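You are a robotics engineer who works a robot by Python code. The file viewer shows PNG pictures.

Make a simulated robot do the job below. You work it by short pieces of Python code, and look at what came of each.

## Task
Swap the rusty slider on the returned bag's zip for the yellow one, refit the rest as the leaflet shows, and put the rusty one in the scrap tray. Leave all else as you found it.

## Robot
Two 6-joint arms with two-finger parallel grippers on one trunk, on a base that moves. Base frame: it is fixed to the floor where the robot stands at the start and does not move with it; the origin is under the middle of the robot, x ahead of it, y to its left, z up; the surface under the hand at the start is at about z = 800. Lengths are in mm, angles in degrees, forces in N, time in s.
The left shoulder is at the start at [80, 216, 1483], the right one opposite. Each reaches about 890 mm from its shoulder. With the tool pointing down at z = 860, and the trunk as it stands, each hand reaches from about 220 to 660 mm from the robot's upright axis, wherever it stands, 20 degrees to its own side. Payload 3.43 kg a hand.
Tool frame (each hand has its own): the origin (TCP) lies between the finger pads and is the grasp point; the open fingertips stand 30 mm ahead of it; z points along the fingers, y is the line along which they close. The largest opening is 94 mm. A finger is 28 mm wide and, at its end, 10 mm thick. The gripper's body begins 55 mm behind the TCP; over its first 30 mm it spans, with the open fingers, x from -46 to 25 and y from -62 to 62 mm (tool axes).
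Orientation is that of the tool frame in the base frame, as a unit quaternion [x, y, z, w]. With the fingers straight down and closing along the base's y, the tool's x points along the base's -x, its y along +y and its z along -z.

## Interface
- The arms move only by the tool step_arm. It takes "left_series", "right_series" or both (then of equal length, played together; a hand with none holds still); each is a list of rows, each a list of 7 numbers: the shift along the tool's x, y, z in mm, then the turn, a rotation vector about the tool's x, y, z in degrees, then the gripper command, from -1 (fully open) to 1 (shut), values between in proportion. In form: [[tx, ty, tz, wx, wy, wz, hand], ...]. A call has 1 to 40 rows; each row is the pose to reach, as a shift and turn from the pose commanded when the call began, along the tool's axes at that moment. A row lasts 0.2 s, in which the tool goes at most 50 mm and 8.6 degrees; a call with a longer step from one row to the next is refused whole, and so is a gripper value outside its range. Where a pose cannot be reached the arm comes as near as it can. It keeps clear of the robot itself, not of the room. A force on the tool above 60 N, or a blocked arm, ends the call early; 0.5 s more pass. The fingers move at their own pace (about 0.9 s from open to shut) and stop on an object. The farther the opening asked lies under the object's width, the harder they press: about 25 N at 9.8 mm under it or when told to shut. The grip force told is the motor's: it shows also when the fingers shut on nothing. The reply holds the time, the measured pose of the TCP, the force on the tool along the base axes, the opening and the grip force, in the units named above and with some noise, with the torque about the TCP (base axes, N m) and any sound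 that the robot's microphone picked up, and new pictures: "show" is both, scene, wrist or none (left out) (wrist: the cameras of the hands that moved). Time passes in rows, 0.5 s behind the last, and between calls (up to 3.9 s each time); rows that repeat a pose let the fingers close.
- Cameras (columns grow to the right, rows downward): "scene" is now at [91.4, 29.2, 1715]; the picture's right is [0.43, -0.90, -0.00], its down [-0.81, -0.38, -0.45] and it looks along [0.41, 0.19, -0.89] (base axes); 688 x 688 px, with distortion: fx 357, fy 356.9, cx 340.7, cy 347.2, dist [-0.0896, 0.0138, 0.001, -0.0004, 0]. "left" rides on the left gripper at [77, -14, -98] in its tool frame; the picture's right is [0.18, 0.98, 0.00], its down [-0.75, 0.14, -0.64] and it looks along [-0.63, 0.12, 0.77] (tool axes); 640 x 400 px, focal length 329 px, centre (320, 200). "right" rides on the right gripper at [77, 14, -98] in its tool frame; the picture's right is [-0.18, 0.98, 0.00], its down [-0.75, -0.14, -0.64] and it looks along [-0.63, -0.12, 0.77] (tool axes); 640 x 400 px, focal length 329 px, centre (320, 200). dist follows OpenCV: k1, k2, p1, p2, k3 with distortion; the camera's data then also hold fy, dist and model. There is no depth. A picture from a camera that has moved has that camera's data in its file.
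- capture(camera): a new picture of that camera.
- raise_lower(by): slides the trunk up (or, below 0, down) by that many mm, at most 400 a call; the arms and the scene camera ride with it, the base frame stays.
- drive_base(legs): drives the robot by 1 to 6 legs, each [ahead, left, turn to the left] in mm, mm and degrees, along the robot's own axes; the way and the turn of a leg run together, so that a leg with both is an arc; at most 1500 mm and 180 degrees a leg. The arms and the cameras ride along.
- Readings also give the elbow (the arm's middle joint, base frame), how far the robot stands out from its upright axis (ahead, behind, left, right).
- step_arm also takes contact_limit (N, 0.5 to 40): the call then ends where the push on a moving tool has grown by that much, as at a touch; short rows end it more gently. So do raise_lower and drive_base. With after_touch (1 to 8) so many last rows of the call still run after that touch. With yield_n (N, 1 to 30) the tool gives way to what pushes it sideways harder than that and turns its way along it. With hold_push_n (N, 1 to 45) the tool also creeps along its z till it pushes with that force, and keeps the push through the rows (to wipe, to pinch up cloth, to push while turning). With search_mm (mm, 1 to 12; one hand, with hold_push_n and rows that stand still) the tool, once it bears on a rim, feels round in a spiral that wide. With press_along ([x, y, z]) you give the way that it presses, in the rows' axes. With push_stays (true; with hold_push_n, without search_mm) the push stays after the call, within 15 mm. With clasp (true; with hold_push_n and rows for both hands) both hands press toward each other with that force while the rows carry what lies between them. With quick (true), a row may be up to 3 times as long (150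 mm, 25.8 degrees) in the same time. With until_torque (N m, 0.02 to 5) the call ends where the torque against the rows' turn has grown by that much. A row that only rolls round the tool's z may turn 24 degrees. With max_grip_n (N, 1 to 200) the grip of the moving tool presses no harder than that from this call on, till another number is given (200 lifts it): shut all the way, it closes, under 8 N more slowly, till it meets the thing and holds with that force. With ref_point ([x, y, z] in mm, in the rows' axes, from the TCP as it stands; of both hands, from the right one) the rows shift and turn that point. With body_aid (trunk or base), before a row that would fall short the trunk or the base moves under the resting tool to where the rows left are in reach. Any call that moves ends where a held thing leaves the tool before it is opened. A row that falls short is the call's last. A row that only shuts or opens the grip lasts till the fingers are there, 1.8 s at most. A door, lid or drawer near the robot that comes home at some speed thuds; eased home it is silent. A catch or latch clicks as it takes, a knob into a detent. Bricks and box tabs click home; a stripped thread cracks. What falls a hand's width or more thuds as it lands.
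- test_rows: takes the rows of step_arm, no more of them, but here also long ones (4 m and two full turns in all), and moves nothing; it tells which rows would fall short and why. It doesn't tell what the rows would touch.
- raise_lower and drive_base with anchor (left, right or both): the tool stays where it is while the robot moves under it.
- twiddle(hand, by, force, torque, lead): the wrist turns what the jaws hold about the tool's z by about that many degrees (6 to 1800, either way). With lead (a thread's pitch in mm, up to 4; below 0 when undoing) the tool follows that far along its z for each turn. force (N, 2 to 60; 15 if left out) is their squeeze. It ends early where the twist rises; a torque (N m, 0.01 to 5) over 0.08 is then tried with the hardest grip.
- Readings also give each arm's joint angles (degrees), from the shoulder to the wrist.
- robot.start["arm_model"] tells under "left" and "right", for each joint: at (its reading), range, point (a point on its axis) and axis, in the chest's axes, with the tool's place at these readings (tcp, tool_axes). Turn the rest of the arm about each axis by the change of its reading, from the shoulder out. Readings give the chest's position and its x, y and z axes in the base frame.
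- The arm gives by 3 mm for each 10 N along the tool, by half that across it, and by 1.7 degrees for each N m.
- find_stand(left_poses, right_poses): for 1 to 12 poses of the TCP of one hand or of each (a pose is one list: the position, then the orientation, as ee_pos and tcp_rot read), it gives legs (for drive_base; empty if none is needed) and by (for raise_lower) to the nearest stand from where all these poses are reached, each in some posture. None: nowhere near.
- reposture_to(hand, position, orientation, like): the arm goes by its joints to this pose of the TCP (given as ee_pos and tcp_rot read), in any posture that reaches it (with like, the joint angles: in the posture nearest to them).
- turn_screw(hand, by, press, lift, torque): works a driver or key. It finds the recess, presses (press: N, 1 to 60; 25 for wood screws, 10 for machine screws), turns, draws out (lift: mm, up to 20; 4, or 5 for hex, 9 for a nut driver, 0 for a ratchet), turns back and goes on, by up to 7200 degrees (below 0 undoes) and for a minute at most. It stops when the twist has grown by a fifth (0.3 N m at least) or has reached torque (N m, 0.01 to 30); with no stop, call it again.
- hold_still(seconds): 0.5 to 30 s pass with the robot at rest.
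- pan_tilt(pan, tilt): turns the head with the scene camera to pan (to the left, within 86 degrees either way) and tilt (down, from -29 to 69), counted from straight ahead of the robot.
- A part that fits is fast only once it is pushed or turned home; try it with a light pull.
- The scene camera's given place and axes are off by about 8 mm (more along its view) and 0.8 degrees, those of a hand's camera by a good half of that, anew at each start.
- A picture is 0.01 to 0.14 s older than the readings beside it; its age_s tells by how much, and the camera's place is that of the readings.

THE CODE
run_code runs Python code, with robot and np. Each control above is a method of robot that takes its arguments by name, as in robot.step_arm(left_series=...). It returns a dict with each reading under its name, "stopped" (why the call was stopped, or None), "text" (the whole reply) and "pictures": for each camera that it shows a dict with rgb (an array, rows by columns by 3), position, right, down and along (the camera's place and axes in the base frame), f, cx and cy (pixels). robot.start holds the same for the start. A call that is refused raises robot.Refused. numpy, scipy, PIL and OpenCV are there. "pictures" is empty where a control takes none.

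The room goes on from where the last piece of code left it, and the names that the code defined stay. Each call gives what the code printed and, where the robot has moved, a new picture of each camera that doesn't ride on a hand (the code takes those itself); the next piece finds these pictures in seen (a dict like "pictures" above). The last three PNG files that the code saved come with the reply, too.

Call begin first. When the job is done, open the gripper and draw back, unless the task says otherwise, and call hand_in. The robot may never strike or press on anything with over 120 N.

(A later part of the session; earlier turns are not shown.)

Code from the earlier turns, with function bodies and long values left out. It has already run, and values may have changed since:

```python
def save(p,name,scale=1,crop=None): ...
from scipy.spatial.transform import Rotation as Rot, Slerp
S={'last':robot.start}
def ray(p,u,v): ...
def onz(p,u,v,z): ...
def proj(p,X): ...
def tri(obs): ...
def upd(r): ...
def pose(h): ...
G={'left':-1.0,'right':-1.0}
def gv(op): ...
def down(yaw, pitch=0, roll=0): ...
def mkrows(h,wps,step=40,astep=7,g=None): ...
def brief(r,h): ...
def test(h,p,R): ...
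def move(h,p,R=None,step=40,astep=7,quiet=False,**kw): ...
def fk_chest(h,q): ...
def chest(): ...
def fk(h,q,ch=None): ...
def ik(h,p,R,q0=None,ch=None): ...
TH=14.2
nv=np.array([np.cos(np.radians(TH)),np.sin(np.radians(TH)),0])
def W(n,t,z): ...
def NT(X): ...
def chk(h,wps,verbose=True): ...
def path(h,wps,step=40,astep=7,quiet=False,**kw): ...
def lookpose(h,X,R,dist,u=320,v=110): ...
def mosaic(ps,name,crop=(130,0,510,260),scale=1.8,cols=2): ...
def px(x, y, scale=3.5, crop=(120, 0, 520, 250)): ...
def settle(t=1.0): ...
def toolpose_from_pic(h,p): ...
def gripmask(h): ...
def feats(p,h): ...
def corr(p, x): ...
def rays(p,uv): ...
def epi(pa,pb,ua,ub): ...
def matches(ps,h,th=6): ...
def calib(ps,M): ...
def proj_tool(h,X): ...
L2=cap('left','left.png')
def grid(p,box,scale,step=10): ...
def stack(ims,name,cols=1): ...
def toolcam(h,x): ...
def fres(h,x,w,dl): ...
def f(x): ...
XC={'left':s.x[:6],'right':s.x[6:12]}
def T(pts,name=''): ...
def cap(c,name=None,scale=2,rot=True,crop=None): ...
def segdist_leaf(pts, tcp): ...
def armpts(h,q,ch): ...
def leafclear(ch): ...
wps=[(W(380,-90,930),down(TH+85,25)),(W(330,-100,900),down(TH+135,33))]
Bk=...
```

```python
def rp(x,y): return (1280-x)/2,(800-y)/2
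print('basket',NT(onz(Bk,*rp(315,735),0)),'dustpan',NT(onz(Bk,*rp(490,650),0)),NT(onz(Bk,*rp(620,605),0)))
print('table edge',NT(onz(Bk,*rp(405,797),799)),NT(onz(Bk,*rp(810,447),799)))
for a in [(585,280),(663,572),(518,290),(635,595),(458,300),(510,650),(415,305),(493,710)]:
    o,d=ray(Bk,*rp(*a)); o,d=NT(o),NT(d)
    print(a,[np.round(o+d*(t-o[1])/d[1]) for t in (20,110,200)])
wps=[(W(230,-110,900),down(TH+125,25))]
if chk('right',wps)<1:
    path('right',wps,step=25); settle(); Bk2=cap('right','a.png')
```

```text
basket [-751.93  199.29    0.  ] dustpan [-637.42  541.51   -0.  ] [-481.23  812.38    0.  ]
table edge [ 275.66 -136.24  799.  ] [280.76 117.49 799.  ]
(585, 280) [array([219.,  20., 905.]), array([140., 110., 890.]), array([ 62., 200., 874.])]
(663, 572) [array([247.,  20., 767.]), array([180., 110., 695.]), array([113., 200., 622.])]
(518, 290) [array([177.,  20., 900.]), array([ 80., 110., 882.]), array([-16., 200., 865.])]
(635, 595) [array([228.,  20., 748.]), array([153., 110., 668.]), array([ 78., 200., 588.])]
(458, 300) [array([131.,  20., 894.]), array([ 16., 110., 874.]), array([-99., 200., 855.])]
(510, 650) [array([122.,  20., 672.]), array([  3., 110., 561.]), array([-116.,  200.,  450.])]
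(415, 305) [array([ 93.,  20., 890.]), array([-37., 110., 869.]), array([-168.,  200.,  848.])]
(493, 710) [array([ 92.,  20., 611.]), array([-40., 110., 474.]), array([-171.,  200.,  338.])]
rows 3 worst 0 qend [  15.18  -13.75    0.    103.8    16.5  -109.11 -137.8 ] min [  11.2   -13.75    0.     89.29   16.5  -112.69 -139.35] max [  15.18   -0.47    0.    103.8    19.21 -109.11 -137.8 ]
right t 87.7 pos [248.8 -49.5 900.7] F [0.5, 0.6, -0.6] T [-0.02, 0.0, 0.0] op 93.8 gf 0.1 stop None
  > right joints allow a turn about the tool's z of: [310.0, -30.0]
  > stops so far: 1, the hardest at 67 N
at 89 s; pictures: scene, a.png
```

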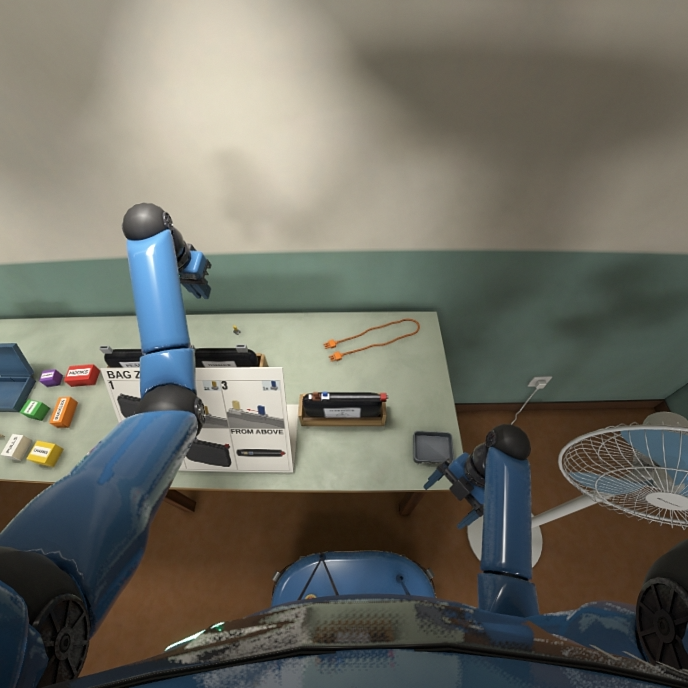

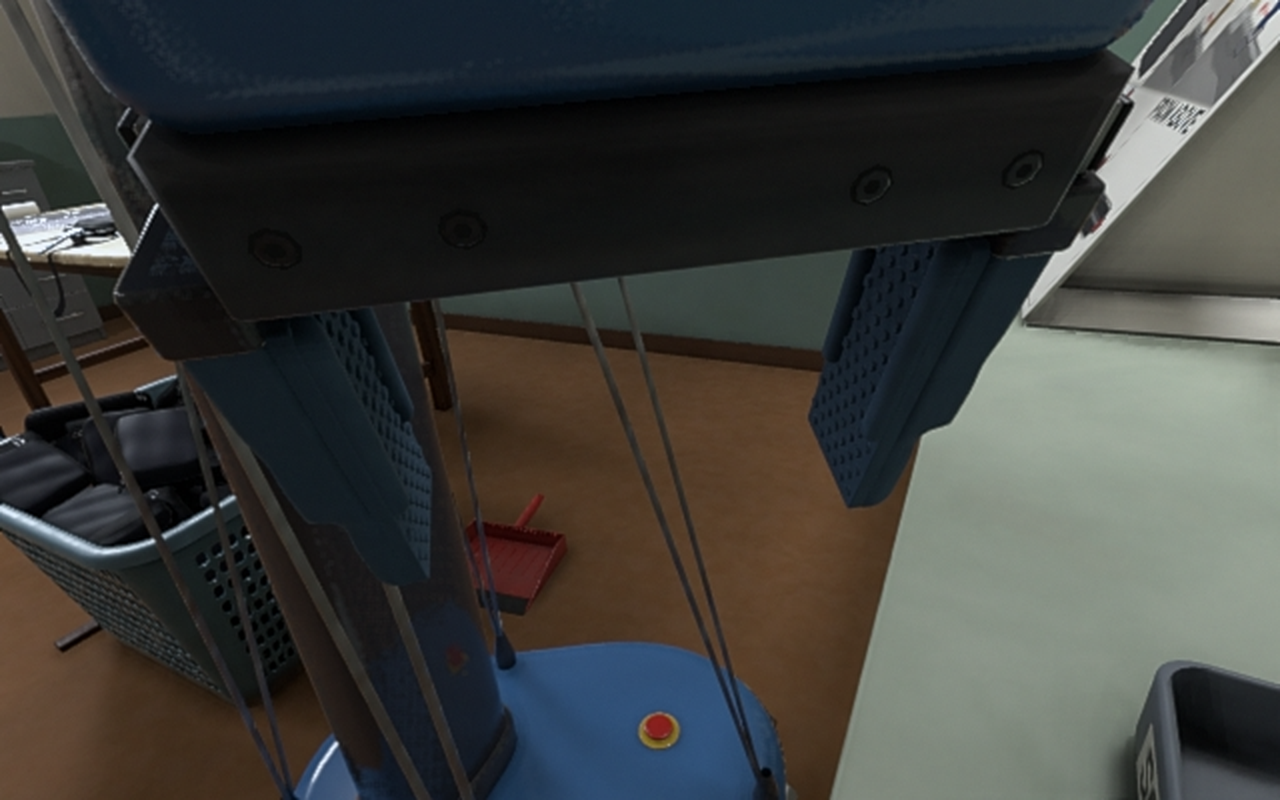

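```python
def plane(p,a,b):
    o,d1=ray(p,*rp(*a)); _,d2=ray(p,*rp(*b)); n=np.cross(d1,d2); return n,n@o
for l1,l2 in [(((585,280),(663,572)),((620,278),(755,760))),(((518,290),(635,595)),((572,283),(760,770)))]:
    n1,c1=plane(Bk,*l1);n2,c2=plane(Bk2,*l2)
    print([NT(np.linalg.solve([n1,n2,[0,0,1]],[c1,c2,z]))-NT(chest()[0])*[1,1,0] for z in (300,700,800,900)])
print('base top',NT(onz(Bk2,*rp(766,775),300))-NT(chest()[0]),NT(chest()[0]))
res=[]
for h in ['left','right']:
 for nb in [60,100]:
  for hd in ([-45,-30,-15,0] if h=='left' else [15,30,45,60]):
   for tb in ([0,80,160,240,320] if h=='left' else [60,140,220,300,380,460,540]):
    for dz in [-40,-80,-120,-160]:
        ch=(W(nb,tb,1482+dz),Rot.from_euler('z',TH+hd,degrees=True))
        sh=NT(ch[0]+ch[1].apply([79.5,215.5*(1 if h=='left' else -1),0]))
        D=np.linalg.norm(sh-[783,463,1045])
        if not 640<D<682: continue
        q,e=ik(h,W(783,463,840),down(TH-45),[0,45,0,30,0,-75,0],ch)
        if e<1: res.append((round(leafclear(armpts(h,q,ch))),h,nb,hd,tb,dz,q))
res.sort(key=lambda a:-a[0])
for a in res[:25]: print(a)
```

```text
[array([224.35, 103.29, 300.  ]), array([129.21, 119.04, 700.  ]), array([105.43, 122.98, 800.  ]), array([ 81.65, 126.92, 900.  ])]
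[array([244.65,  82.45, 300.  ]), array([147.  ,  48.37, 700.  ]), array([122.59,  39.85, 800.  ]), array([ 98.18,  31.33, 900.  ])]
base top [  224.64   116.11 -1182.4 ] [ -55.41  106.34 1482.4 ]
(122, 'left', 100, -45, 80, -40, array([ 76.16,  44.44,   0.  ,  21.24,  -0.01, -65.7 , -76.15]))
(112, 'left', 60, -45, 160, -40, array([ 66.9 ,  44.49,   0.  ,  21.14,  -0.01, -65.65, -66.9 ]))
(96, 'left', 100, -15, 320, -40, array([ 10.36,  42.82,   0.  ,  24.47,   0.01, -67.31, -40.36]))
(95, 'left', 60, -30, 240, -40, array([ 37.93,  42.46,   0.  ,  25.18,  -0.  , -67.67, -52.92]))
(94, 'left', 100, -15, 240, -40, array([ 18.67,  42.39,   0.  ,  25.31,   0.  , -67.73, -48.67]))
(92, 'right', 60, 30, 540, -40, array([ 22.7 ,  41.88,   0.  ,  26.32,  -0.  , -68.22,  52.31]))
(85, 'left', 100, -45, 0, -120, array([ 82.71,  49.42,   0.  ,  27.16,  -0.01, -76.6 , -82.71]))
(85, 'right', 100, 45, 300, -40, array([ 16.34,  37.27,   0.  ,  35.11,  -0.  , -72.4 ,  73.67]))
(84, 'right', 100, 60, 220, -40, array([ 28.3 ,  35.86,   0.  ,  37.71,  -0.  , -73.58,  76.71]))
(82, 'right', 60, 45, 380, -40, array([ 25.79,  38.89,   0.  ,  32.07,  -0.  , -70.98,  64.22]))
(81, 'left', 60, -30, 320, -40, array([ 29.59,  39.69,   0.  ,  30.55,   0.  , -70.26, -44.58]))
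(78, 'right', 60, 45, 300, -80, array([ 18.25,  45.06,   0.  ,  28.07,  -0.  , -73.15,  71.76]))
(72, 'right', 60, 60, 220, -80, array([ 30.41,  42.7 ,   0.  ,  32.65,  -0.01, -75.36,  74.6 ]))
(70, 'right', 60, 60, 300, -40, array([ 37.87,  35.67,   0.  ,  38.06,  -0.01, -73.74,  67.14]))
(70, 'right', 100, 60, 140, -120, array([ 21.59,  42.37,   0.  ,  40.78,  -0.  , -83.17,  83.42]))
(66, 'left', 100, -30, 0, -120, array([ 61.97,  47.96,   0.  ,  30.05,  -0.01, -78.03, -76.97]))
(63, 'right', 60, 60, 140, -160, array([ 23.91,  50.71,   0.  ,  32.09,  -0.  , -82.81,  81.1 ]))
(62, 'left', 100, 0, 240, -120, array([  0.7 ,  52.16,   0.  ,  21.6 ,   0.01, -73.78, -45.7 ]))
(61, 'right', 100, 45, 220, -120, array([  9.42,  42.55,   0.  ,  40.44,   0.  , -83.01,  80.58]))
(59, 'right', 100, 30, 300, -120, array([ -1.48,  46.45,   0.  ,  33.  ,   0.  , -79.47,  76.49]))
(58, 'left', 100, -30, 160, -40, array([ 47.13,  33.75,   0.  ,  41.51,  -0.01, -75.28, -62.13]))
(57, 'left', 100, -45, 0, -160, array([ 82.71,  45.3 ,   0.  ,  42.58,  -0.01, -87.9 , -82.71]))
(57, 'right', 60, 45, 220, -160, array([ 11.59,  51.5 ,   0.  ,  30.5 ,  -0.  , -82.02,  78.42]))
(56, 'left', 60, -45, 240, -40, array([ 58.85,  33.72,   0.  ,  41.56,  -0.01, -75.3 , -58.85]))
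(56, 'left', 100, -45, 80, -80, array([ 76.16,  36.97,   0.  ,  43.32,  -0.01, -80.3 , -76.15]))
at 89 s; pictures: none, as the robot has not moved
```

```python
L2c=corr(L2,XC['left'])
for a in [(0,545),(640,590),(1270,641)]: print('back edge',NT(onz(L2c,*rp(*a),799)))
G['left']=-1
wps=[(W(640,330,1160),down(TH+25,10))]
if chk('left',wps)<1:
    path('left',wps,step=25); settle(); L3=cap('left','left.png')
    u,v=proj(L3,W(783,463,815)); print(u,v)
    stack([grid(L2c,(325,35,375,85),14,5),grid(L3,(int(u)-25,int(v)-25,int(u)+25,int(v)+25),14,5)],'a.png',2)
```

```text
back edge [878.47 950.19 799.  ]
back edge [869.1 422.5 799. ]
back edge [853.7  -77.24 799.  ]
rows 5 worst 0 qend [  -0.21   44.87    0.     71.92   -4.52 -107.71   23.91] min [  -0.21   41.18    0.     71.92   -4.52 -107.71   -9.51] max [   9.49   44.87    0.     80.05    3.04 -107.42   23.91]
left t 90.2 pos [ 540.   478.2 1156.6] F [-0.1, -0.3, -0.1] T [0.01, 0.0, -0.03] op 93.8 gf 0.1 stop None
  > left joints allow a turn about the tool's z of: [190.0, -140.0]
  > stops so far: 1, the hardest at 67 N
340.45190578721093 110.79470736003952
at 91 s; pictures: scene, left.png, a.png
```

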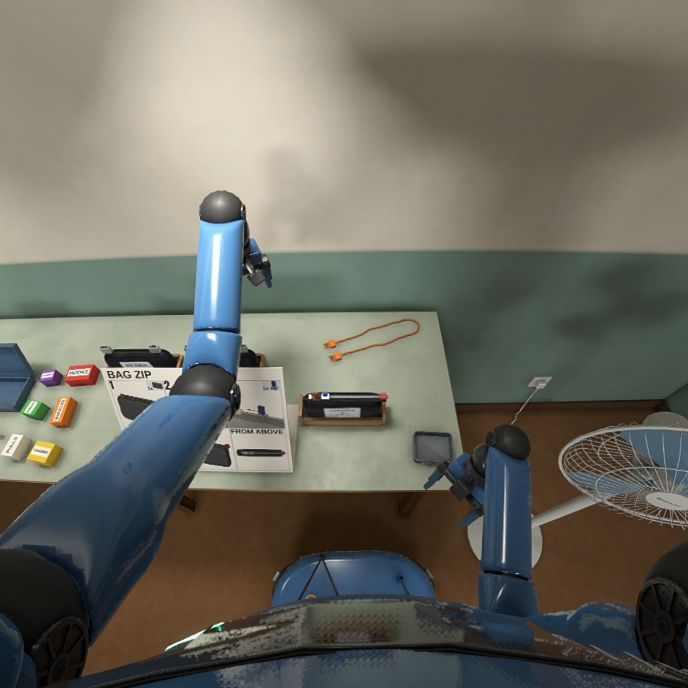

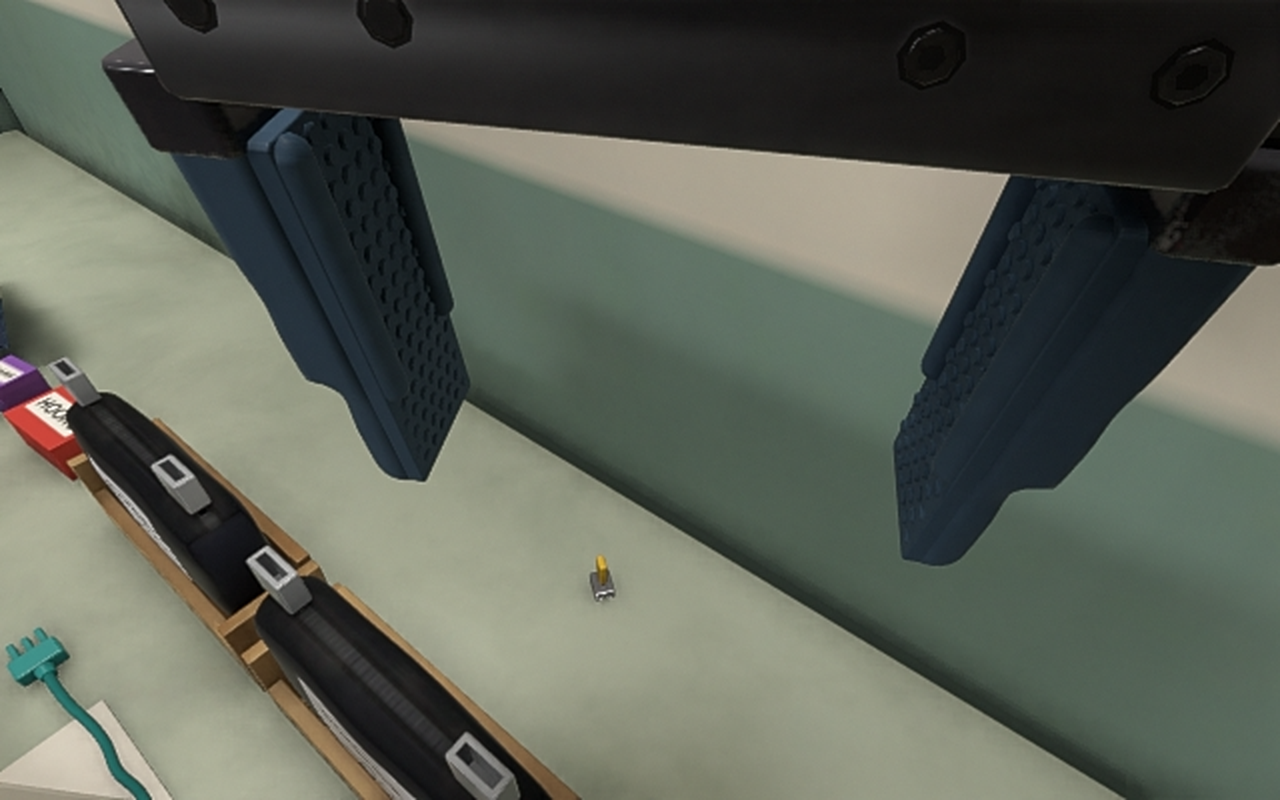

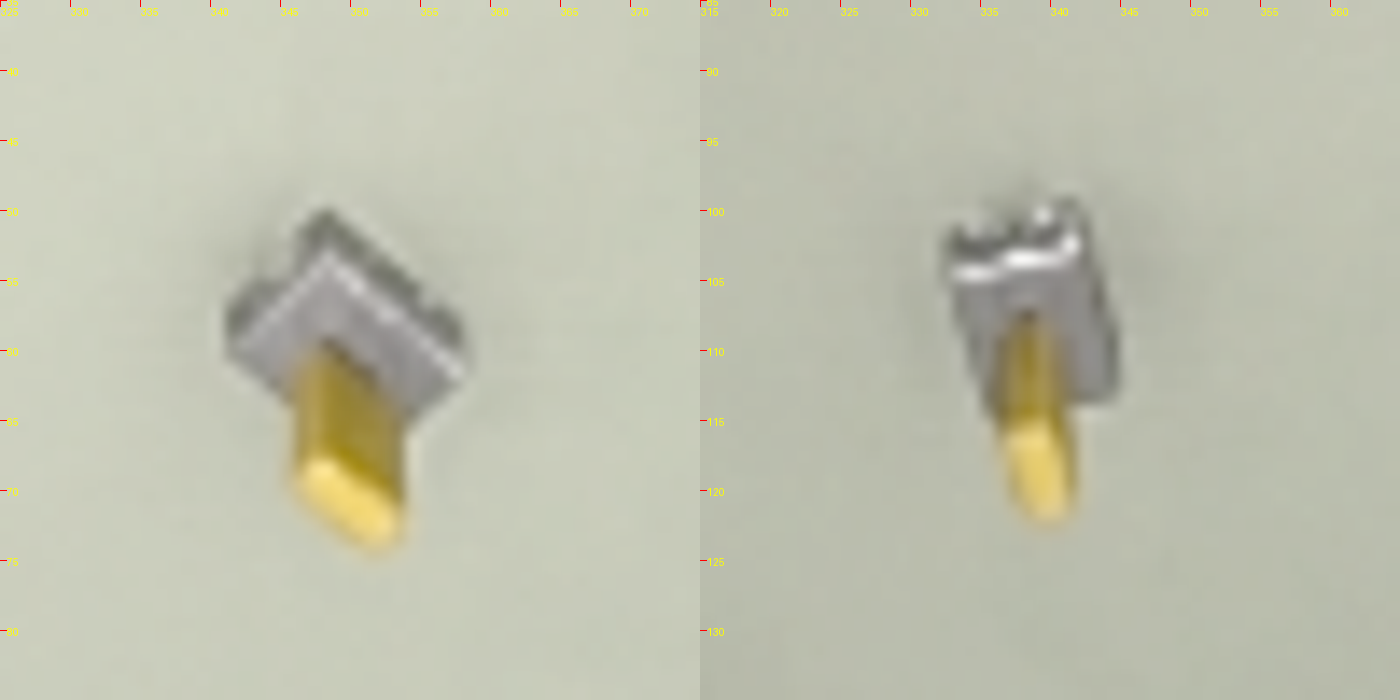

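```python
X,e=tri([(L2c,349.7,70.8),(L3,339.2,118.5)]);print('tab top',NT(X),e)
c=[NT(onz(L2c,u,v,808)) for u,v in [(348.3,53.8),(358,61.8),(341.7,60)]];print(c,np.degrees(np.arctan2(*(c[1]-c[0])[[1,0]])),np.linalg.norm(c[1]-c[0]),np.linalg.norm(c[2]-c[0]))
c=[NT(onz(L3,u,v,808)) for u,v in [(332.8,104.7),(335.5,115),(342.2,102.5),(345,113.3)]];print(c,np.degrees(np.arctan2(*(c[1]+c[3]-c[0]-c[2])[[1,0]])))
print('back edge',NT(onz(L3,*rp(470,402),799)),NT(onz(L3,*rp(1120,797),799)))
print('buckle top',NT(onz(L3,*rp(470,755),960)),'rack back',NT(onz(L3,*rp(560,780),868)))
YS=NT(X)
for hd,nb,tb in [(-15,102,300),(-30,85,280),(-30,85,220),(-45,78,200),(-45,78,140),(-45,78,260)]:
  for dz in [25,0,-25,-50,-80]:
    ch=(W(nb,tb,1482+dz),Rot.from_euler('z',TH+hd,degrees=True)); out=[]
    R=down(TH+42,8)
    for z in [848,900,950,1000,1060,1130]:
        ch=(W(nb,tb,1482+min(25,dz+z-848)),ch[1])
        q,e=ik('left',W(YS[0],YS[1],z),R,[30,45,0,30,0,-75,0],ch)
        out.append((round(leafclear(armpts('left',q,ch))),round(q[3]),e))
    if out[0][2]<1: print(hd,nb,tb,dz,out); break
```

```text
tab top [783.8  461.51 832.65] [array([0. , 0.7]), array([ 0.2, -0.6])]
[array([773.19, 458.54, 808.  ]), array([784.2 , 473.23, 808.  ]), array([782.87, 450.34, 808.  ])] 53.14035536192436 18.35111481983821 12.68172212931566
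[array([785.27, 450.58, 808.  ]), array([797.13, 464.8 , 808.  ]), array([774.09, 459.31, 808.  ]), array([786.15, 474.36, 808.  ])] 50.75930121343061
back edge [876.44 701.79 799.  ] [858.2  124.45 799.  ]
buckle top [613.59 389.   960.  ] rack back [649.79 381.34 868.  ]
-15 102 300 0 [(126, 18, 0.0), (115, 39, 0.0), (105, 55, 0.0), (105, 66, 0.0), (110, 76, 0.0), (127, 83, 0.0)]
-30 85 280 25 [(115, 28, 0.0), (88, 52, 0.0), (86, 65, 0.0), (88, 75, 0.0), (94, 83, 0.0), (113, 91, 0.0)]
-30 85 220 25 [(130, 22, 0.0), (93, 50, 0.0), (89, 63, 0.0), (91, 73, 0.0), (97, 82, 0.0), (116, 90, 0.0)]
-45 78 200 25 [(114, 31, 0.0), (88, 53, 0.0), (84, 66, 0.0), (85, 76, 0.0), (93, 84, 0.0), (115, 92, 0.0)]
-45 78 140 0 [(103, 32, 0.0), (108, 44, 0.0), (98, 59, 0.0), (97, 70, 0.0), (105, 79, 0.0), (126, 86, 0.0)]
-45 78 260 25 [(93, 40, 0.0), (77, 58, 0.0), (77, 70, 0.0), (79, 79, 0.0), (86, 88, 0.0), (107, 95, 0.0)]
at 91 s; pictures: none, as the robot has not moved
```

```python
c0=NT(chest()[0])
wr=[(W(300,-100,930),down(TH+70,25)),(W(350,-90,1050),down(TH+20,30)),(W(350,-90,1120),down(TH+10,35))]
wl=[(W(c0[0]+580,c0[1]+290,1175),down(TH+10,25))]
if chk('right',wr)<1 and chk('left',wl)<1:
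    path('right',wr,step=30); path('left',wl,step=30)
    r=settle()
    print(NT(r['left_elbow']),NT(r['right_elbow']),r['stands out'],r['robot x, y, heading'])
    c,Rc=chest(); hd=Rc.as_euler('zyx',degrees=True)[0]; print(hd)
    d=Rc.inv().apply(W(20,300,0)-c*[1,1,0])
    r=upd(robot.drive_base(legs=[[float(d[0]),float(d[1]),0],[0,0,float(TH-15-hd)]],contact_limit=8))
    r=settle()
    print(r['text']); print(NT(chest()[0]),NT(r['left_ee_pos']),NT(r['left_elbow']),NT(r['right_ee_pos']))
```

```text
rows 18 worst 0 qend [ -0.28 -15.72   0.   143.26   5.8  -92.95  -8.03] min [  -0.28  -18.17    0.    104.72    5.8  -108.26 -131.24] max [ 17.23 -13.76   0.   143.26  25.09 -87.08  -8.03]
rows 4 worst 0 qend [   8.66   21.83    0.    113.73   -0.78 -110.58    1.32] min [   1.34   21.83    0.     84.41   -4.94 -110.95    1.32] max [   8.66   38.15    0.    113.73   -0.78 -109.49   18.47]
right t 95.5 pos [ 360.7   -1.4 1123.2] F [-0.2, -0.6, 0.1] T [-0.02, 0.02, 0.01] op 93.8 gf 0.2 stop None
  > right joints allow a turn about the tool's z of: [180.0, -160.0]
  > stops so far: 1, the hardest at 67 N
left t 97.0 pos [ 409.1  514.  1177.1] F [-0.1, 0.5, -0.9] T [0.01, -0.03, -0.02] op 93.8 gf 0.1 stop None
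  > left joints allow a turn about the tool's z of: [170.0, -170.0]
  > stops so far: 1, the hardest at 67 N
[ 193.54  347.85 1159.8 ] [ -39.34 -110.63 1123.2 ] [611.0, 382.0, 370.0, 346.0] [-80.4, 87.6, 13.7]
13.780547495345552
clock: 106.0
left_ee_pos: [524.6, 588.0, 1177.9]
left_tcp_rot: [-0.083, 0.973, 0.017, 0.215]
left_force: [-0.3, 0.7, 0.5]
left_mean force: [-0.16, 0.09, 0.05]
left_wrist_torque: [-0.02, -0.01, 0.02]
left_opening: 93.8
left_gripper_force: 0.0
left_joint angles: [8.9, 21.9, 0.0, 114.2, -0.4, -111.4, 1.2]
left_elbow: [194.5, 539.6, 1157.4]
right_ee_pos: [349.8, 100.1, 1122.6]
right_tcp_rot: [-0.084, 0.95, 0.024, 0.301]
right_force: [0.5, 0.8, 0.4]
right_mean force: [-0.17, -0.11, -0.12]
right_wrist_torque: [0.03, -0.01, -0.01]
right_opening: 93.8
right_gripper_force: 0.1
right_joint angles: [-0.1, -16.0, 0.0, 143.9, 5.8, -93.1, -8.4]
right_elbow: [-42.2, 85.6, 1123.2]
trunk travel left (down, up): [-814.0, 26.0]
robot x, y, heading: [-53.8, 297.3, -0.6]
stands out: [611.0, 403.0, 369.0, 305.0]
chest position: [-53.9, 298.7, 1483.1]
chest axes: [[1.0, -0.0096, -0.0002], [0.0096, 1.0, -0.0001], [0.0002, 0.0001, 1.0]]
head pan, tilt: [-0.1, 54.9]
stops so far: 1, the hardest at 67 N
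[  21.02  302.8  1483.1 ] [ 652.81  441.35 1177.9 ] [ 320.92  475.4  1157.4 ] [ 363.67   11.23 1122.6 ]
at 106 s; pictures: scene
```

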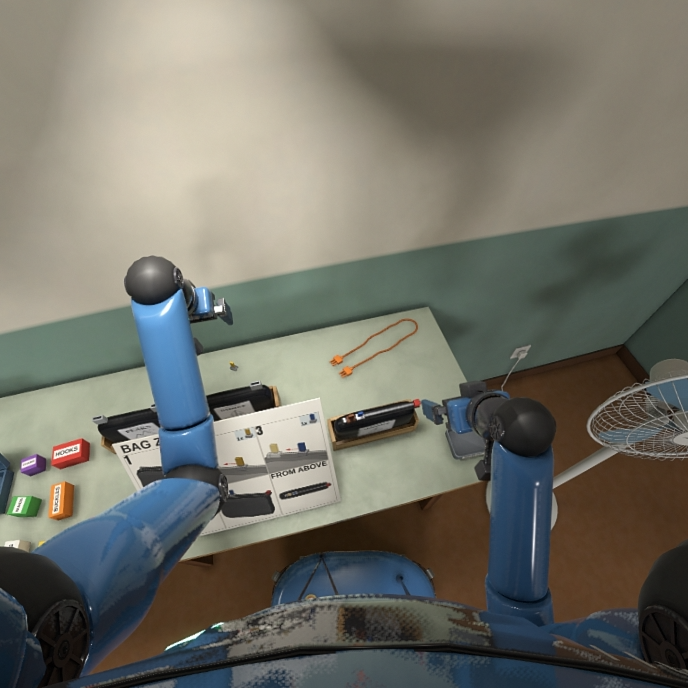

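```python
wr=[(W(380,40,1100),down(TH+75,62))]
if chk('right',wr)<1:
    path('right',wr,step=30); r=settle(); print(NT(r['right_elbow']),NT(fk('right',r['right_joint angles'])[2][5]))
    Q=cap('right','a.png')
print(leafclear(armpts('left',r['left_joint angles'],chest())))
```

```text
rows 12 worst 9.3 qend [  20.33    0.79    0.    108.69   67.68 -115.    -80.82] min [   4.31  -16.48    0.    108.69   13.6  -115.    -80.82] max [ 22.51   0.79   0.   142.92  67.68 -91.24 -16.32]
137.72983636389344
at 106 s; pictures: none, as the robot has not moved
```

```python
wr=[(W(380,60,1080),down(TH+60,62))]
if chk('right',wr)<1:
    path('right',wr,step=30); r=settle(); print(NT(r['right_elbow']),NT(fk('right',r['right_joint angles'])[2][5]))
    Q=cap('right','a.png')
```

```text
rows 10 worst 0 qend [  19.95   -8.16    0.    115.05   64.06 -101.87  -77.02] min [   3.65  -18.14    0.    115.05   13.21 -101.87  -77.02] max [ 20.19  -8.16   0.   142.75  64.06 -87.44 -15.91]
right t 108.3 pos [ 354.1  152.7 1080. ] F [0.6, 0.2, -0.3] T [0.0, -0.02, -0.01] op 93.8 gf 0.1 stop None
  > right joints allow a turn about the tool's z of: [240.0, -90.0]
  > stops so far: 1, the hardest at 67 N
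[  29.44   83.32 1119.5 ] [ 288.54  -95.86 1177.05]
at 109 s; pictures: scene, a.png
```

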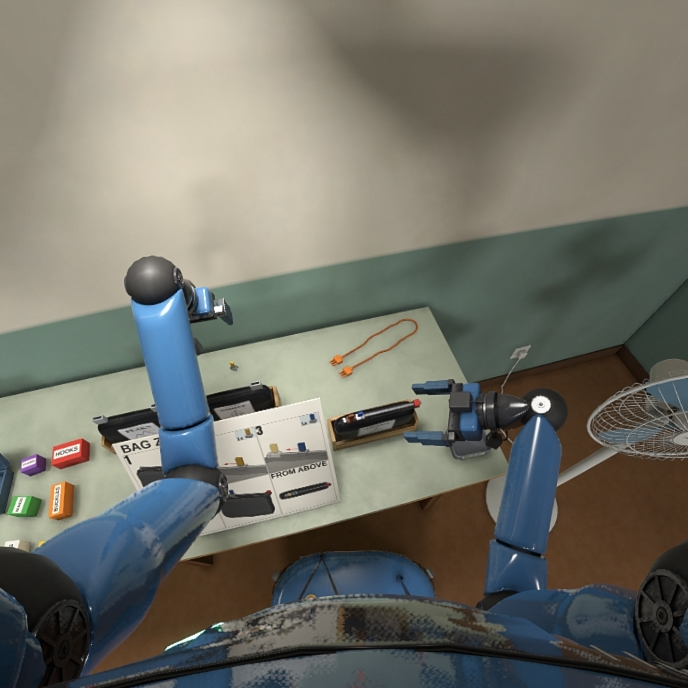

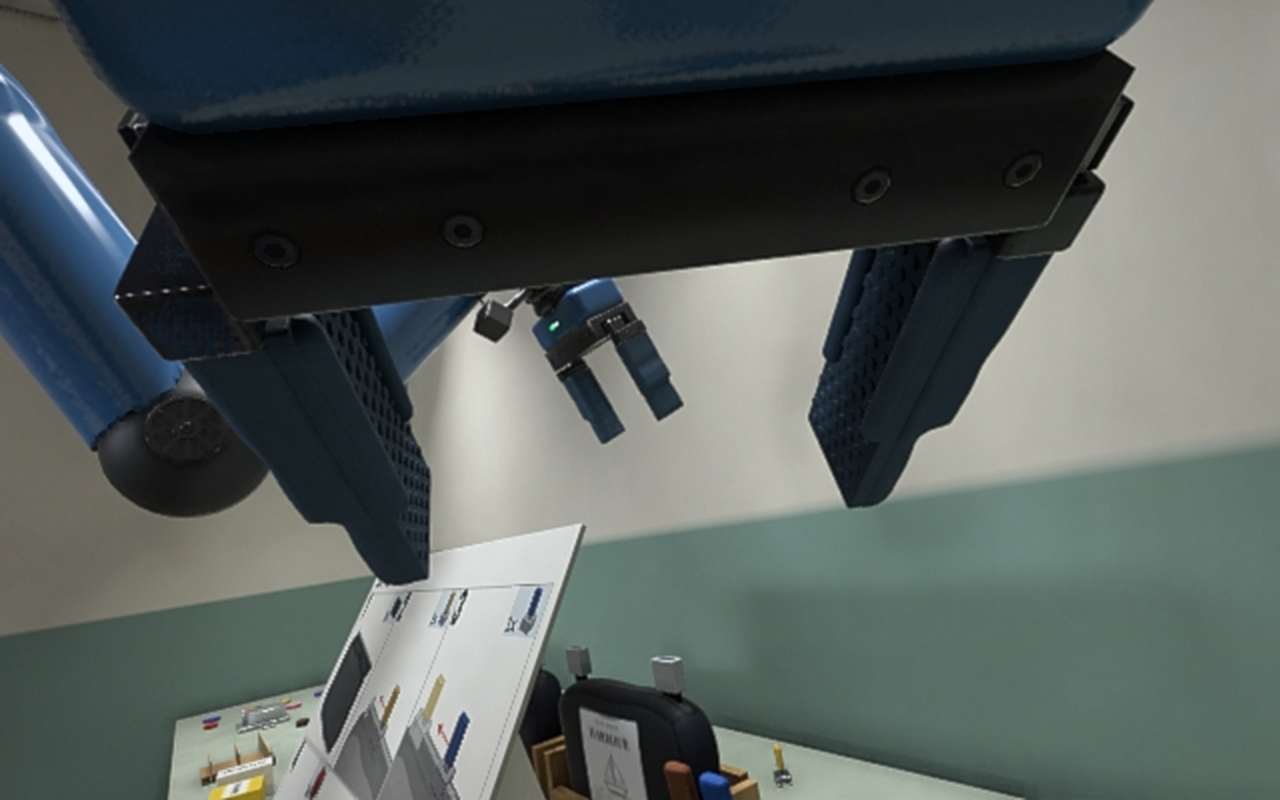

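```python
RY=down(TH+52,12)
wl=[(W(690,440,1150),down(TH+30,15)),(W(690,445,1140),RY)]
if chk('left',wl)<1:
    G['left']=gv(40)
    path('left',wl,step=25); r=settle(); print(NT(r['left_elbow']))
    c,Rc=chest(); d=Rc.inv().apply(W(102,303,0)-c*[1,1,0])
    r=upd(robot.drive_base(legs=[[float(d[0]),float(d[1]),0]],contact_limit=8)); print(r['stopped'])
    r=settle(); print(NT(chest()[0]),NT(r['left_ee_pos']),NT(r['left_elbow']),NT(r['right_ee_pos']))
    Q=cap('right','a.png'); L4=cap('left','left.png')
```

```text
rows 10 worst 6.0 qend [   5.96   33.19    0.     88.82  -11.68 -115.     55.13] min [   5.78   23.24    0.     88.82  -11.68 -115.      6.42] max [   8.13   33.19    0.    111.57   -2.81 -111.66   55.13]
at 109 s; pictures: none, as the robot has not moved
```

```python
def chkclear(h,wps,ch=None):
    p0,R0=pose(h); q=None; out=[]
    for w in mkrows(h,wps):
        q,e=ik(h,p0+R0.apply(w[:3]),R0*Rot.from_rotvec(w[3:6],degrees=True),q); out.append(round(leafclear(armpts(h,q,chest()))))
    print('clear',out); return min(out)
wl=[(W(700,440,1140),down(TH+30,15)),(W(700,445,1110),RY)]
chkclear('left',wl)
if chk('left',wl)<1:
    G['left']=gv(40)
    path('left',wl,step=25); r=settle(); print(NT(r['left_elbow']))
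    c,Rc=chest()
    for dn in (0,40,81): print(leafclear(armpts('left',r['left_joint angles'],(c+W(dn,0,0),Rc))))
    Q=cap('right','a.png'); L4=cap('left','left.png')
```

```text
clear [134, 131, 128, 126, 125, 124, 124, 123, 123, 122]
rows 10 worst 0 qend [   6.12   32.91    0.     84.29  -11.19 -110.9    56.06] min [   5.95   23.29    0.     84.29  -11.19 -111.4     6.42] max [   8.16   32.91    0.    111.11   -2.79 -110.9    56.06]
left t 111.8 pos [ 568.7  603.7 1110.3] F [-0.4, -0.5, 0.3] T [0.0, -0.01, 0.0] op 40.1 gf 0.2 stop None
  > left joints allow a turn about the tool's z of: [220.0, -110.0]
  > stops so far: 1, the hardest at 67 N
[ 381.02  458.13 1197.5 ]
122.05890023825381
105.20376193254795
101.01229122754849
at 113 s; pictures: scene, a.png, left.png
```

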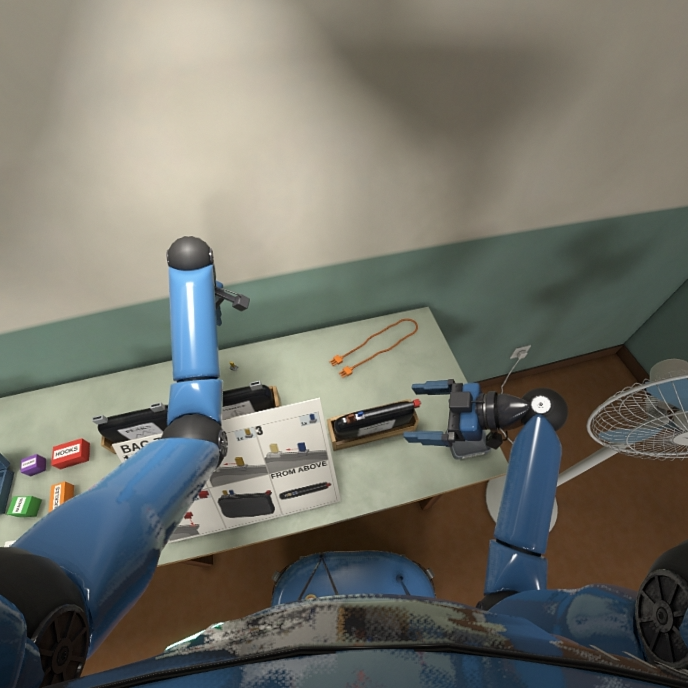

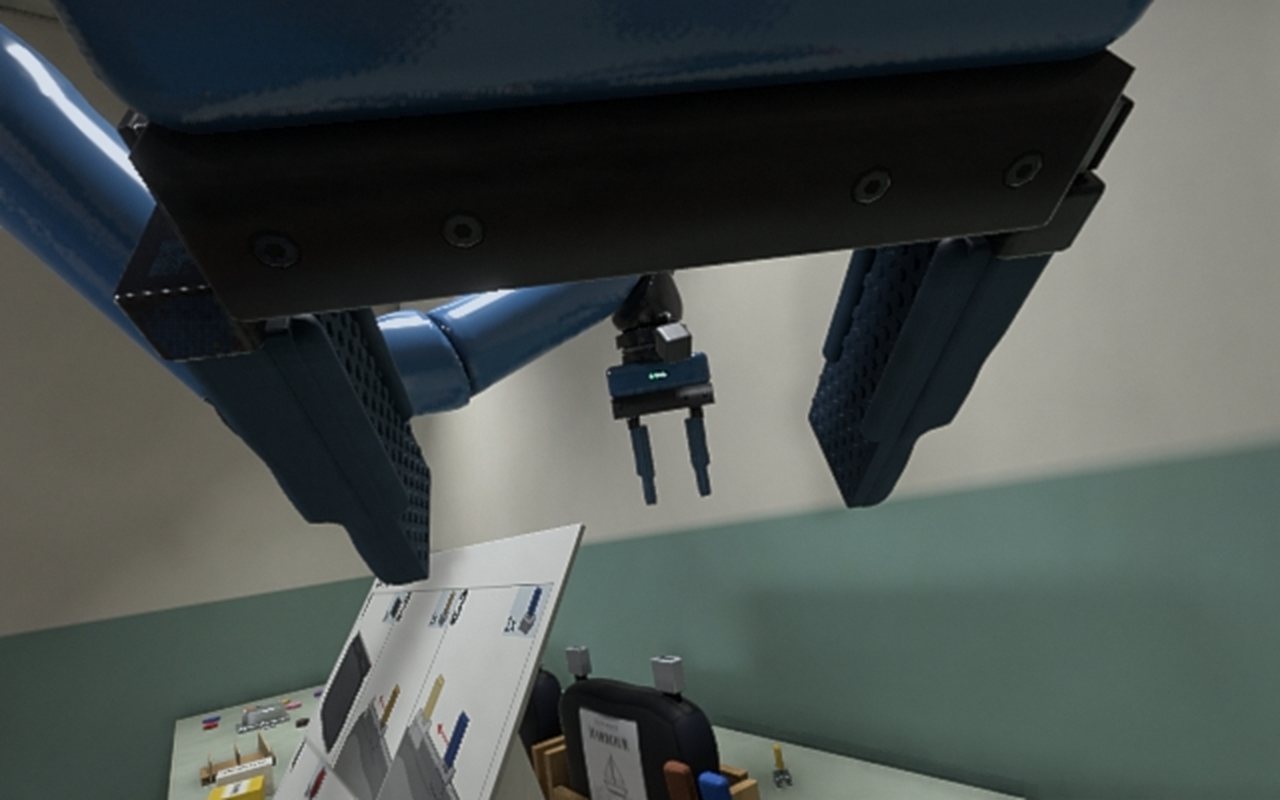

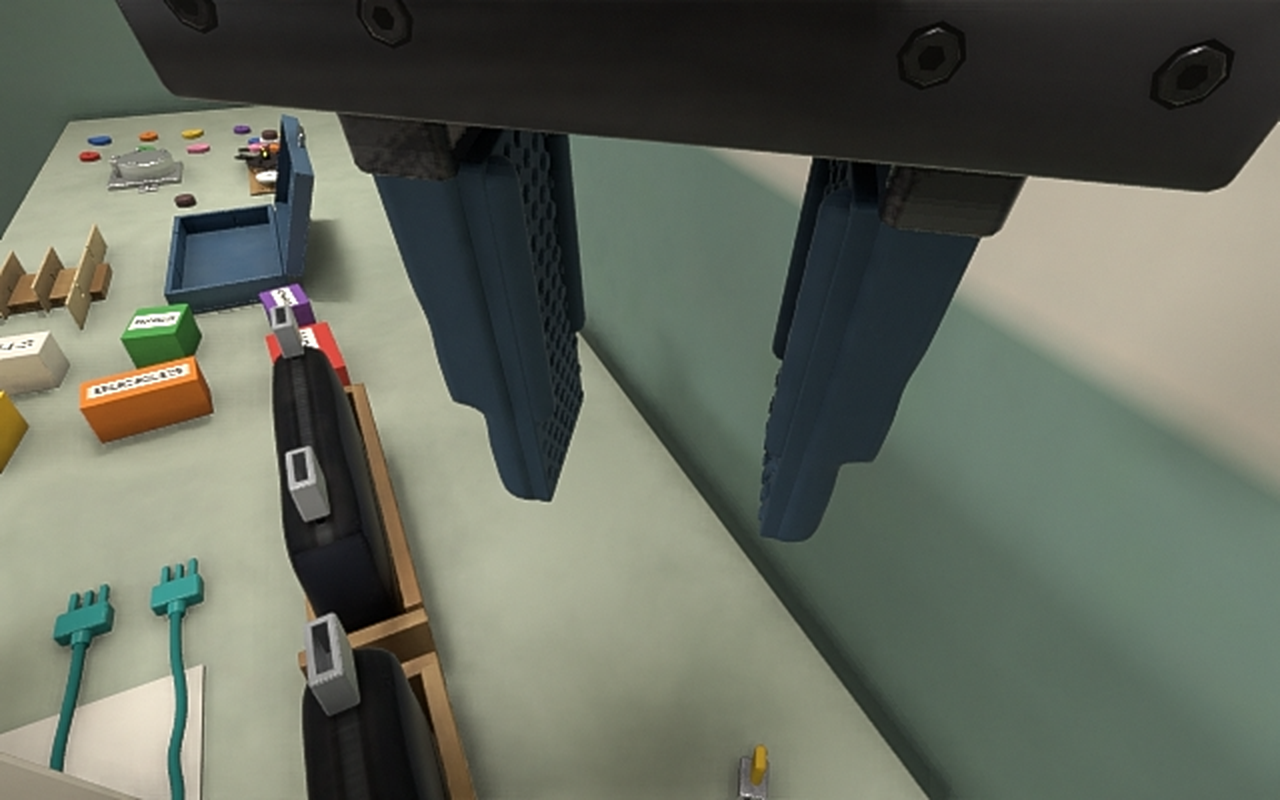

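```python
c,Rc=chest(); d=Rc.inv().apply(W(100,303,0)-c*[1,1,0])
r=upd(robot.drive_base(legs=[[float(d[0]),float(d[1]),0]],contact_limit=8)); print(r['stopped'])
r=settle(); print(NT(chest()[0]),NT(r['left_ee_pos']),NT(r['left_elbow']),NT(r['right_ee_pos']))
zt=RY.apply([0,0,1])
tip=W(YS[0],YS[1],815); gp=tip-30*zt
wl=[(gp+[0,0,120],RY),(gp,RY)]
chk('left',wl);chkclear('left',wl)
Q=cap('right','a.png'); L4=cap('left','left.png')
```

```text
None
[ 100.09  303.42 1482.7 ] [ 780.49  445.35 1110.8 ] [ 454.45  461.73 1197.8 ] [ 458.59   61.48 1079.7 ]
rows 7 worst 0.3 qend [  7.46  44.34   0.    12.5  -13.22 -51.42  67.24] min [   6.59   28.69    0.     12.5   -13.22 -105.43   56.78] max [  7.46  44.34   0.    80.79 -10.31 -51.42  67.24]
clear [91, 85, 81, 78, 77, 82, 132]
at 116 s; pictures: scene, a.png, left.png
```

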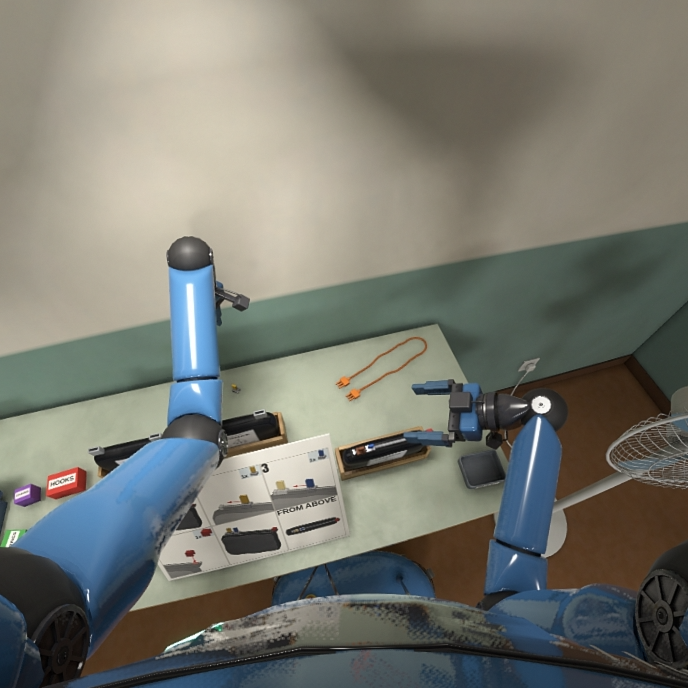

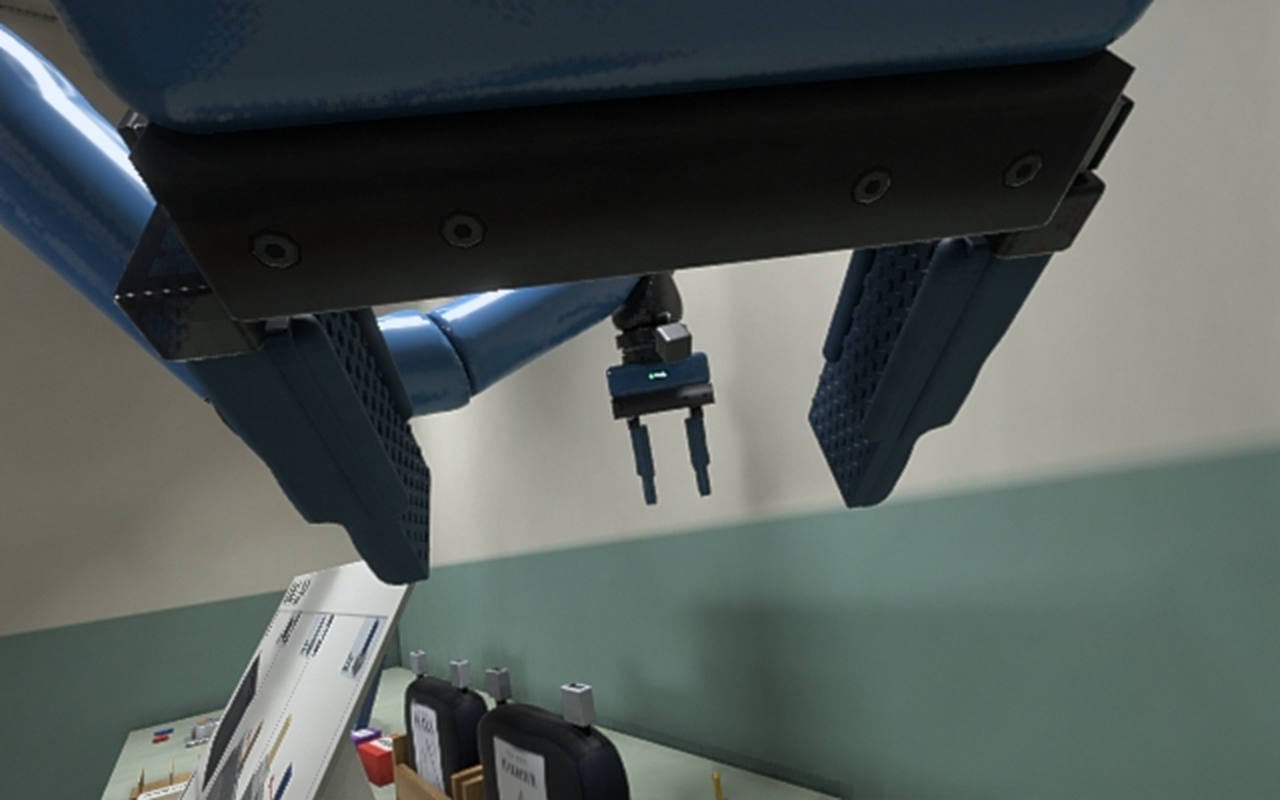

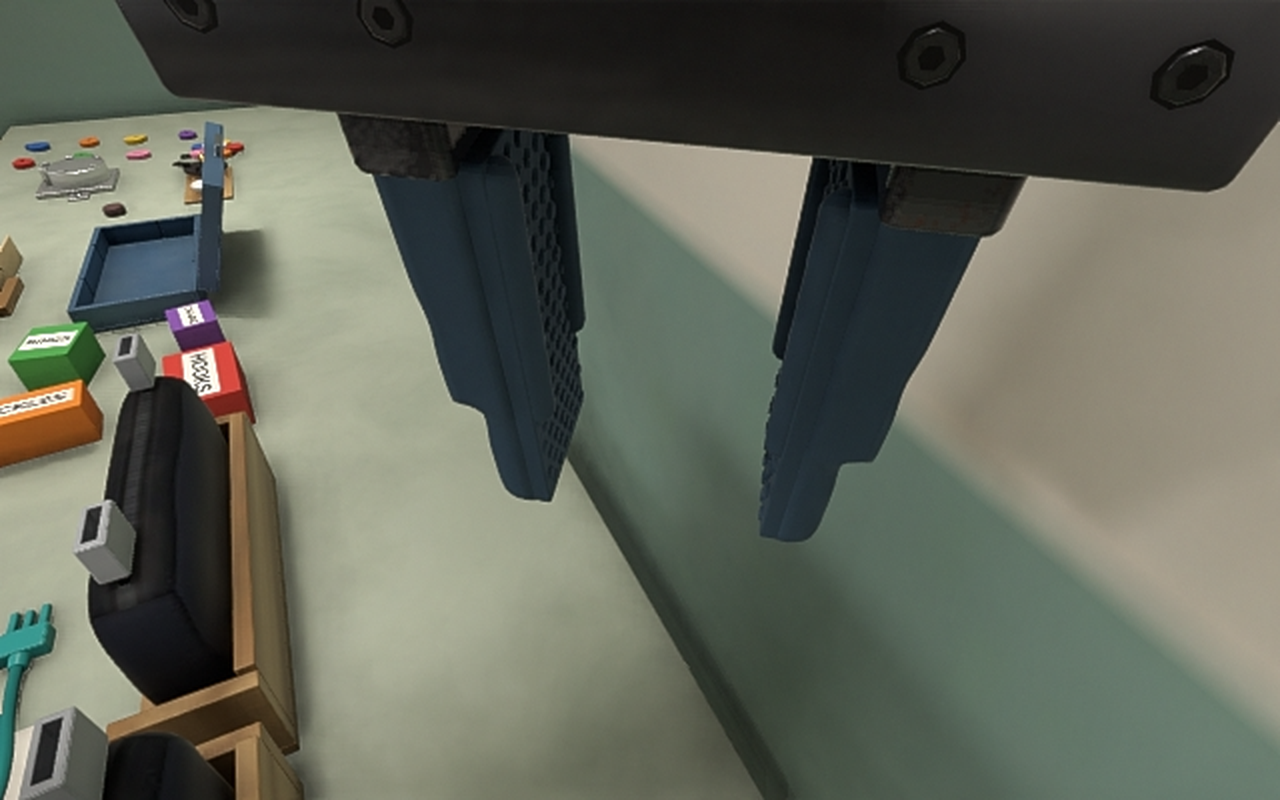

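```python
r=upd(robot.raise_lower(by=22)); r=settle(.5)
wr=[(W(480,60,1075),down(TH+74,60))]
if chk('right',wr)<1: path('right',wr,step=30)
wl=[(gp+[0,0,200]-15*nv,RY),(gp+[0,0,110]-10*nv,RY)]
if chk('left',wl)<1 and chkclear('left',wl)>85:
    path('left',wl,step=20,contact_limit=6); r=settle(); print(NT(r['left_elbow']),chest()[0])
    Q=cap('right','a.png'); L5=cap('left','left.png')
```

```text
rows 3 worst 0 qend [  15.9     1.04    0.    101.96   62.42 -109.18  -85.71] min [  15.9    -5.08    0.    101.96   62.42 -109.18  -85.71] max [  18.55    1.04    0.    111.11   63.8  -104.3   -79.57]
right t 118.5 pos [ 450.2  177.3 1074.2] F [0.5, 0.5, -0.2] T [-0.04, -0.01, 0.03] op 93.8 gf 0.1 stop None
  > right joints allow a turn about the tool's z of: [250.0, -80.0]
  > stops so far: 1, the hardest at 67 N
rows 6 worst 0 qend [  7.35  27.27   0.    61.57 -10.4  -82.81  60.34] min [   6.58   26.21    0.     61.57  -10.83 -107.19   56.45] max [  7.35  30.48   0.    83.1  -10.32 -82.81  60.34]
clear [111, 103, 98, 95, 93, 91]
left t 126.0 pos [632.8 630.7 955. ] F [0.0, -0.1, 0.4] T [-0.02, 0.01, -0.02] op 40.1 gf 0.0 stop None
  > left joints allow a turn about the tool's z of: [230.0, -110.0]
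  > stops so far: 1, the hardest at 67 N
[ 426.29  467.82 1194.8 ] [  22.3  318.5 1503.4]
at 127 s; pictures: scene, a.png, left.png
```

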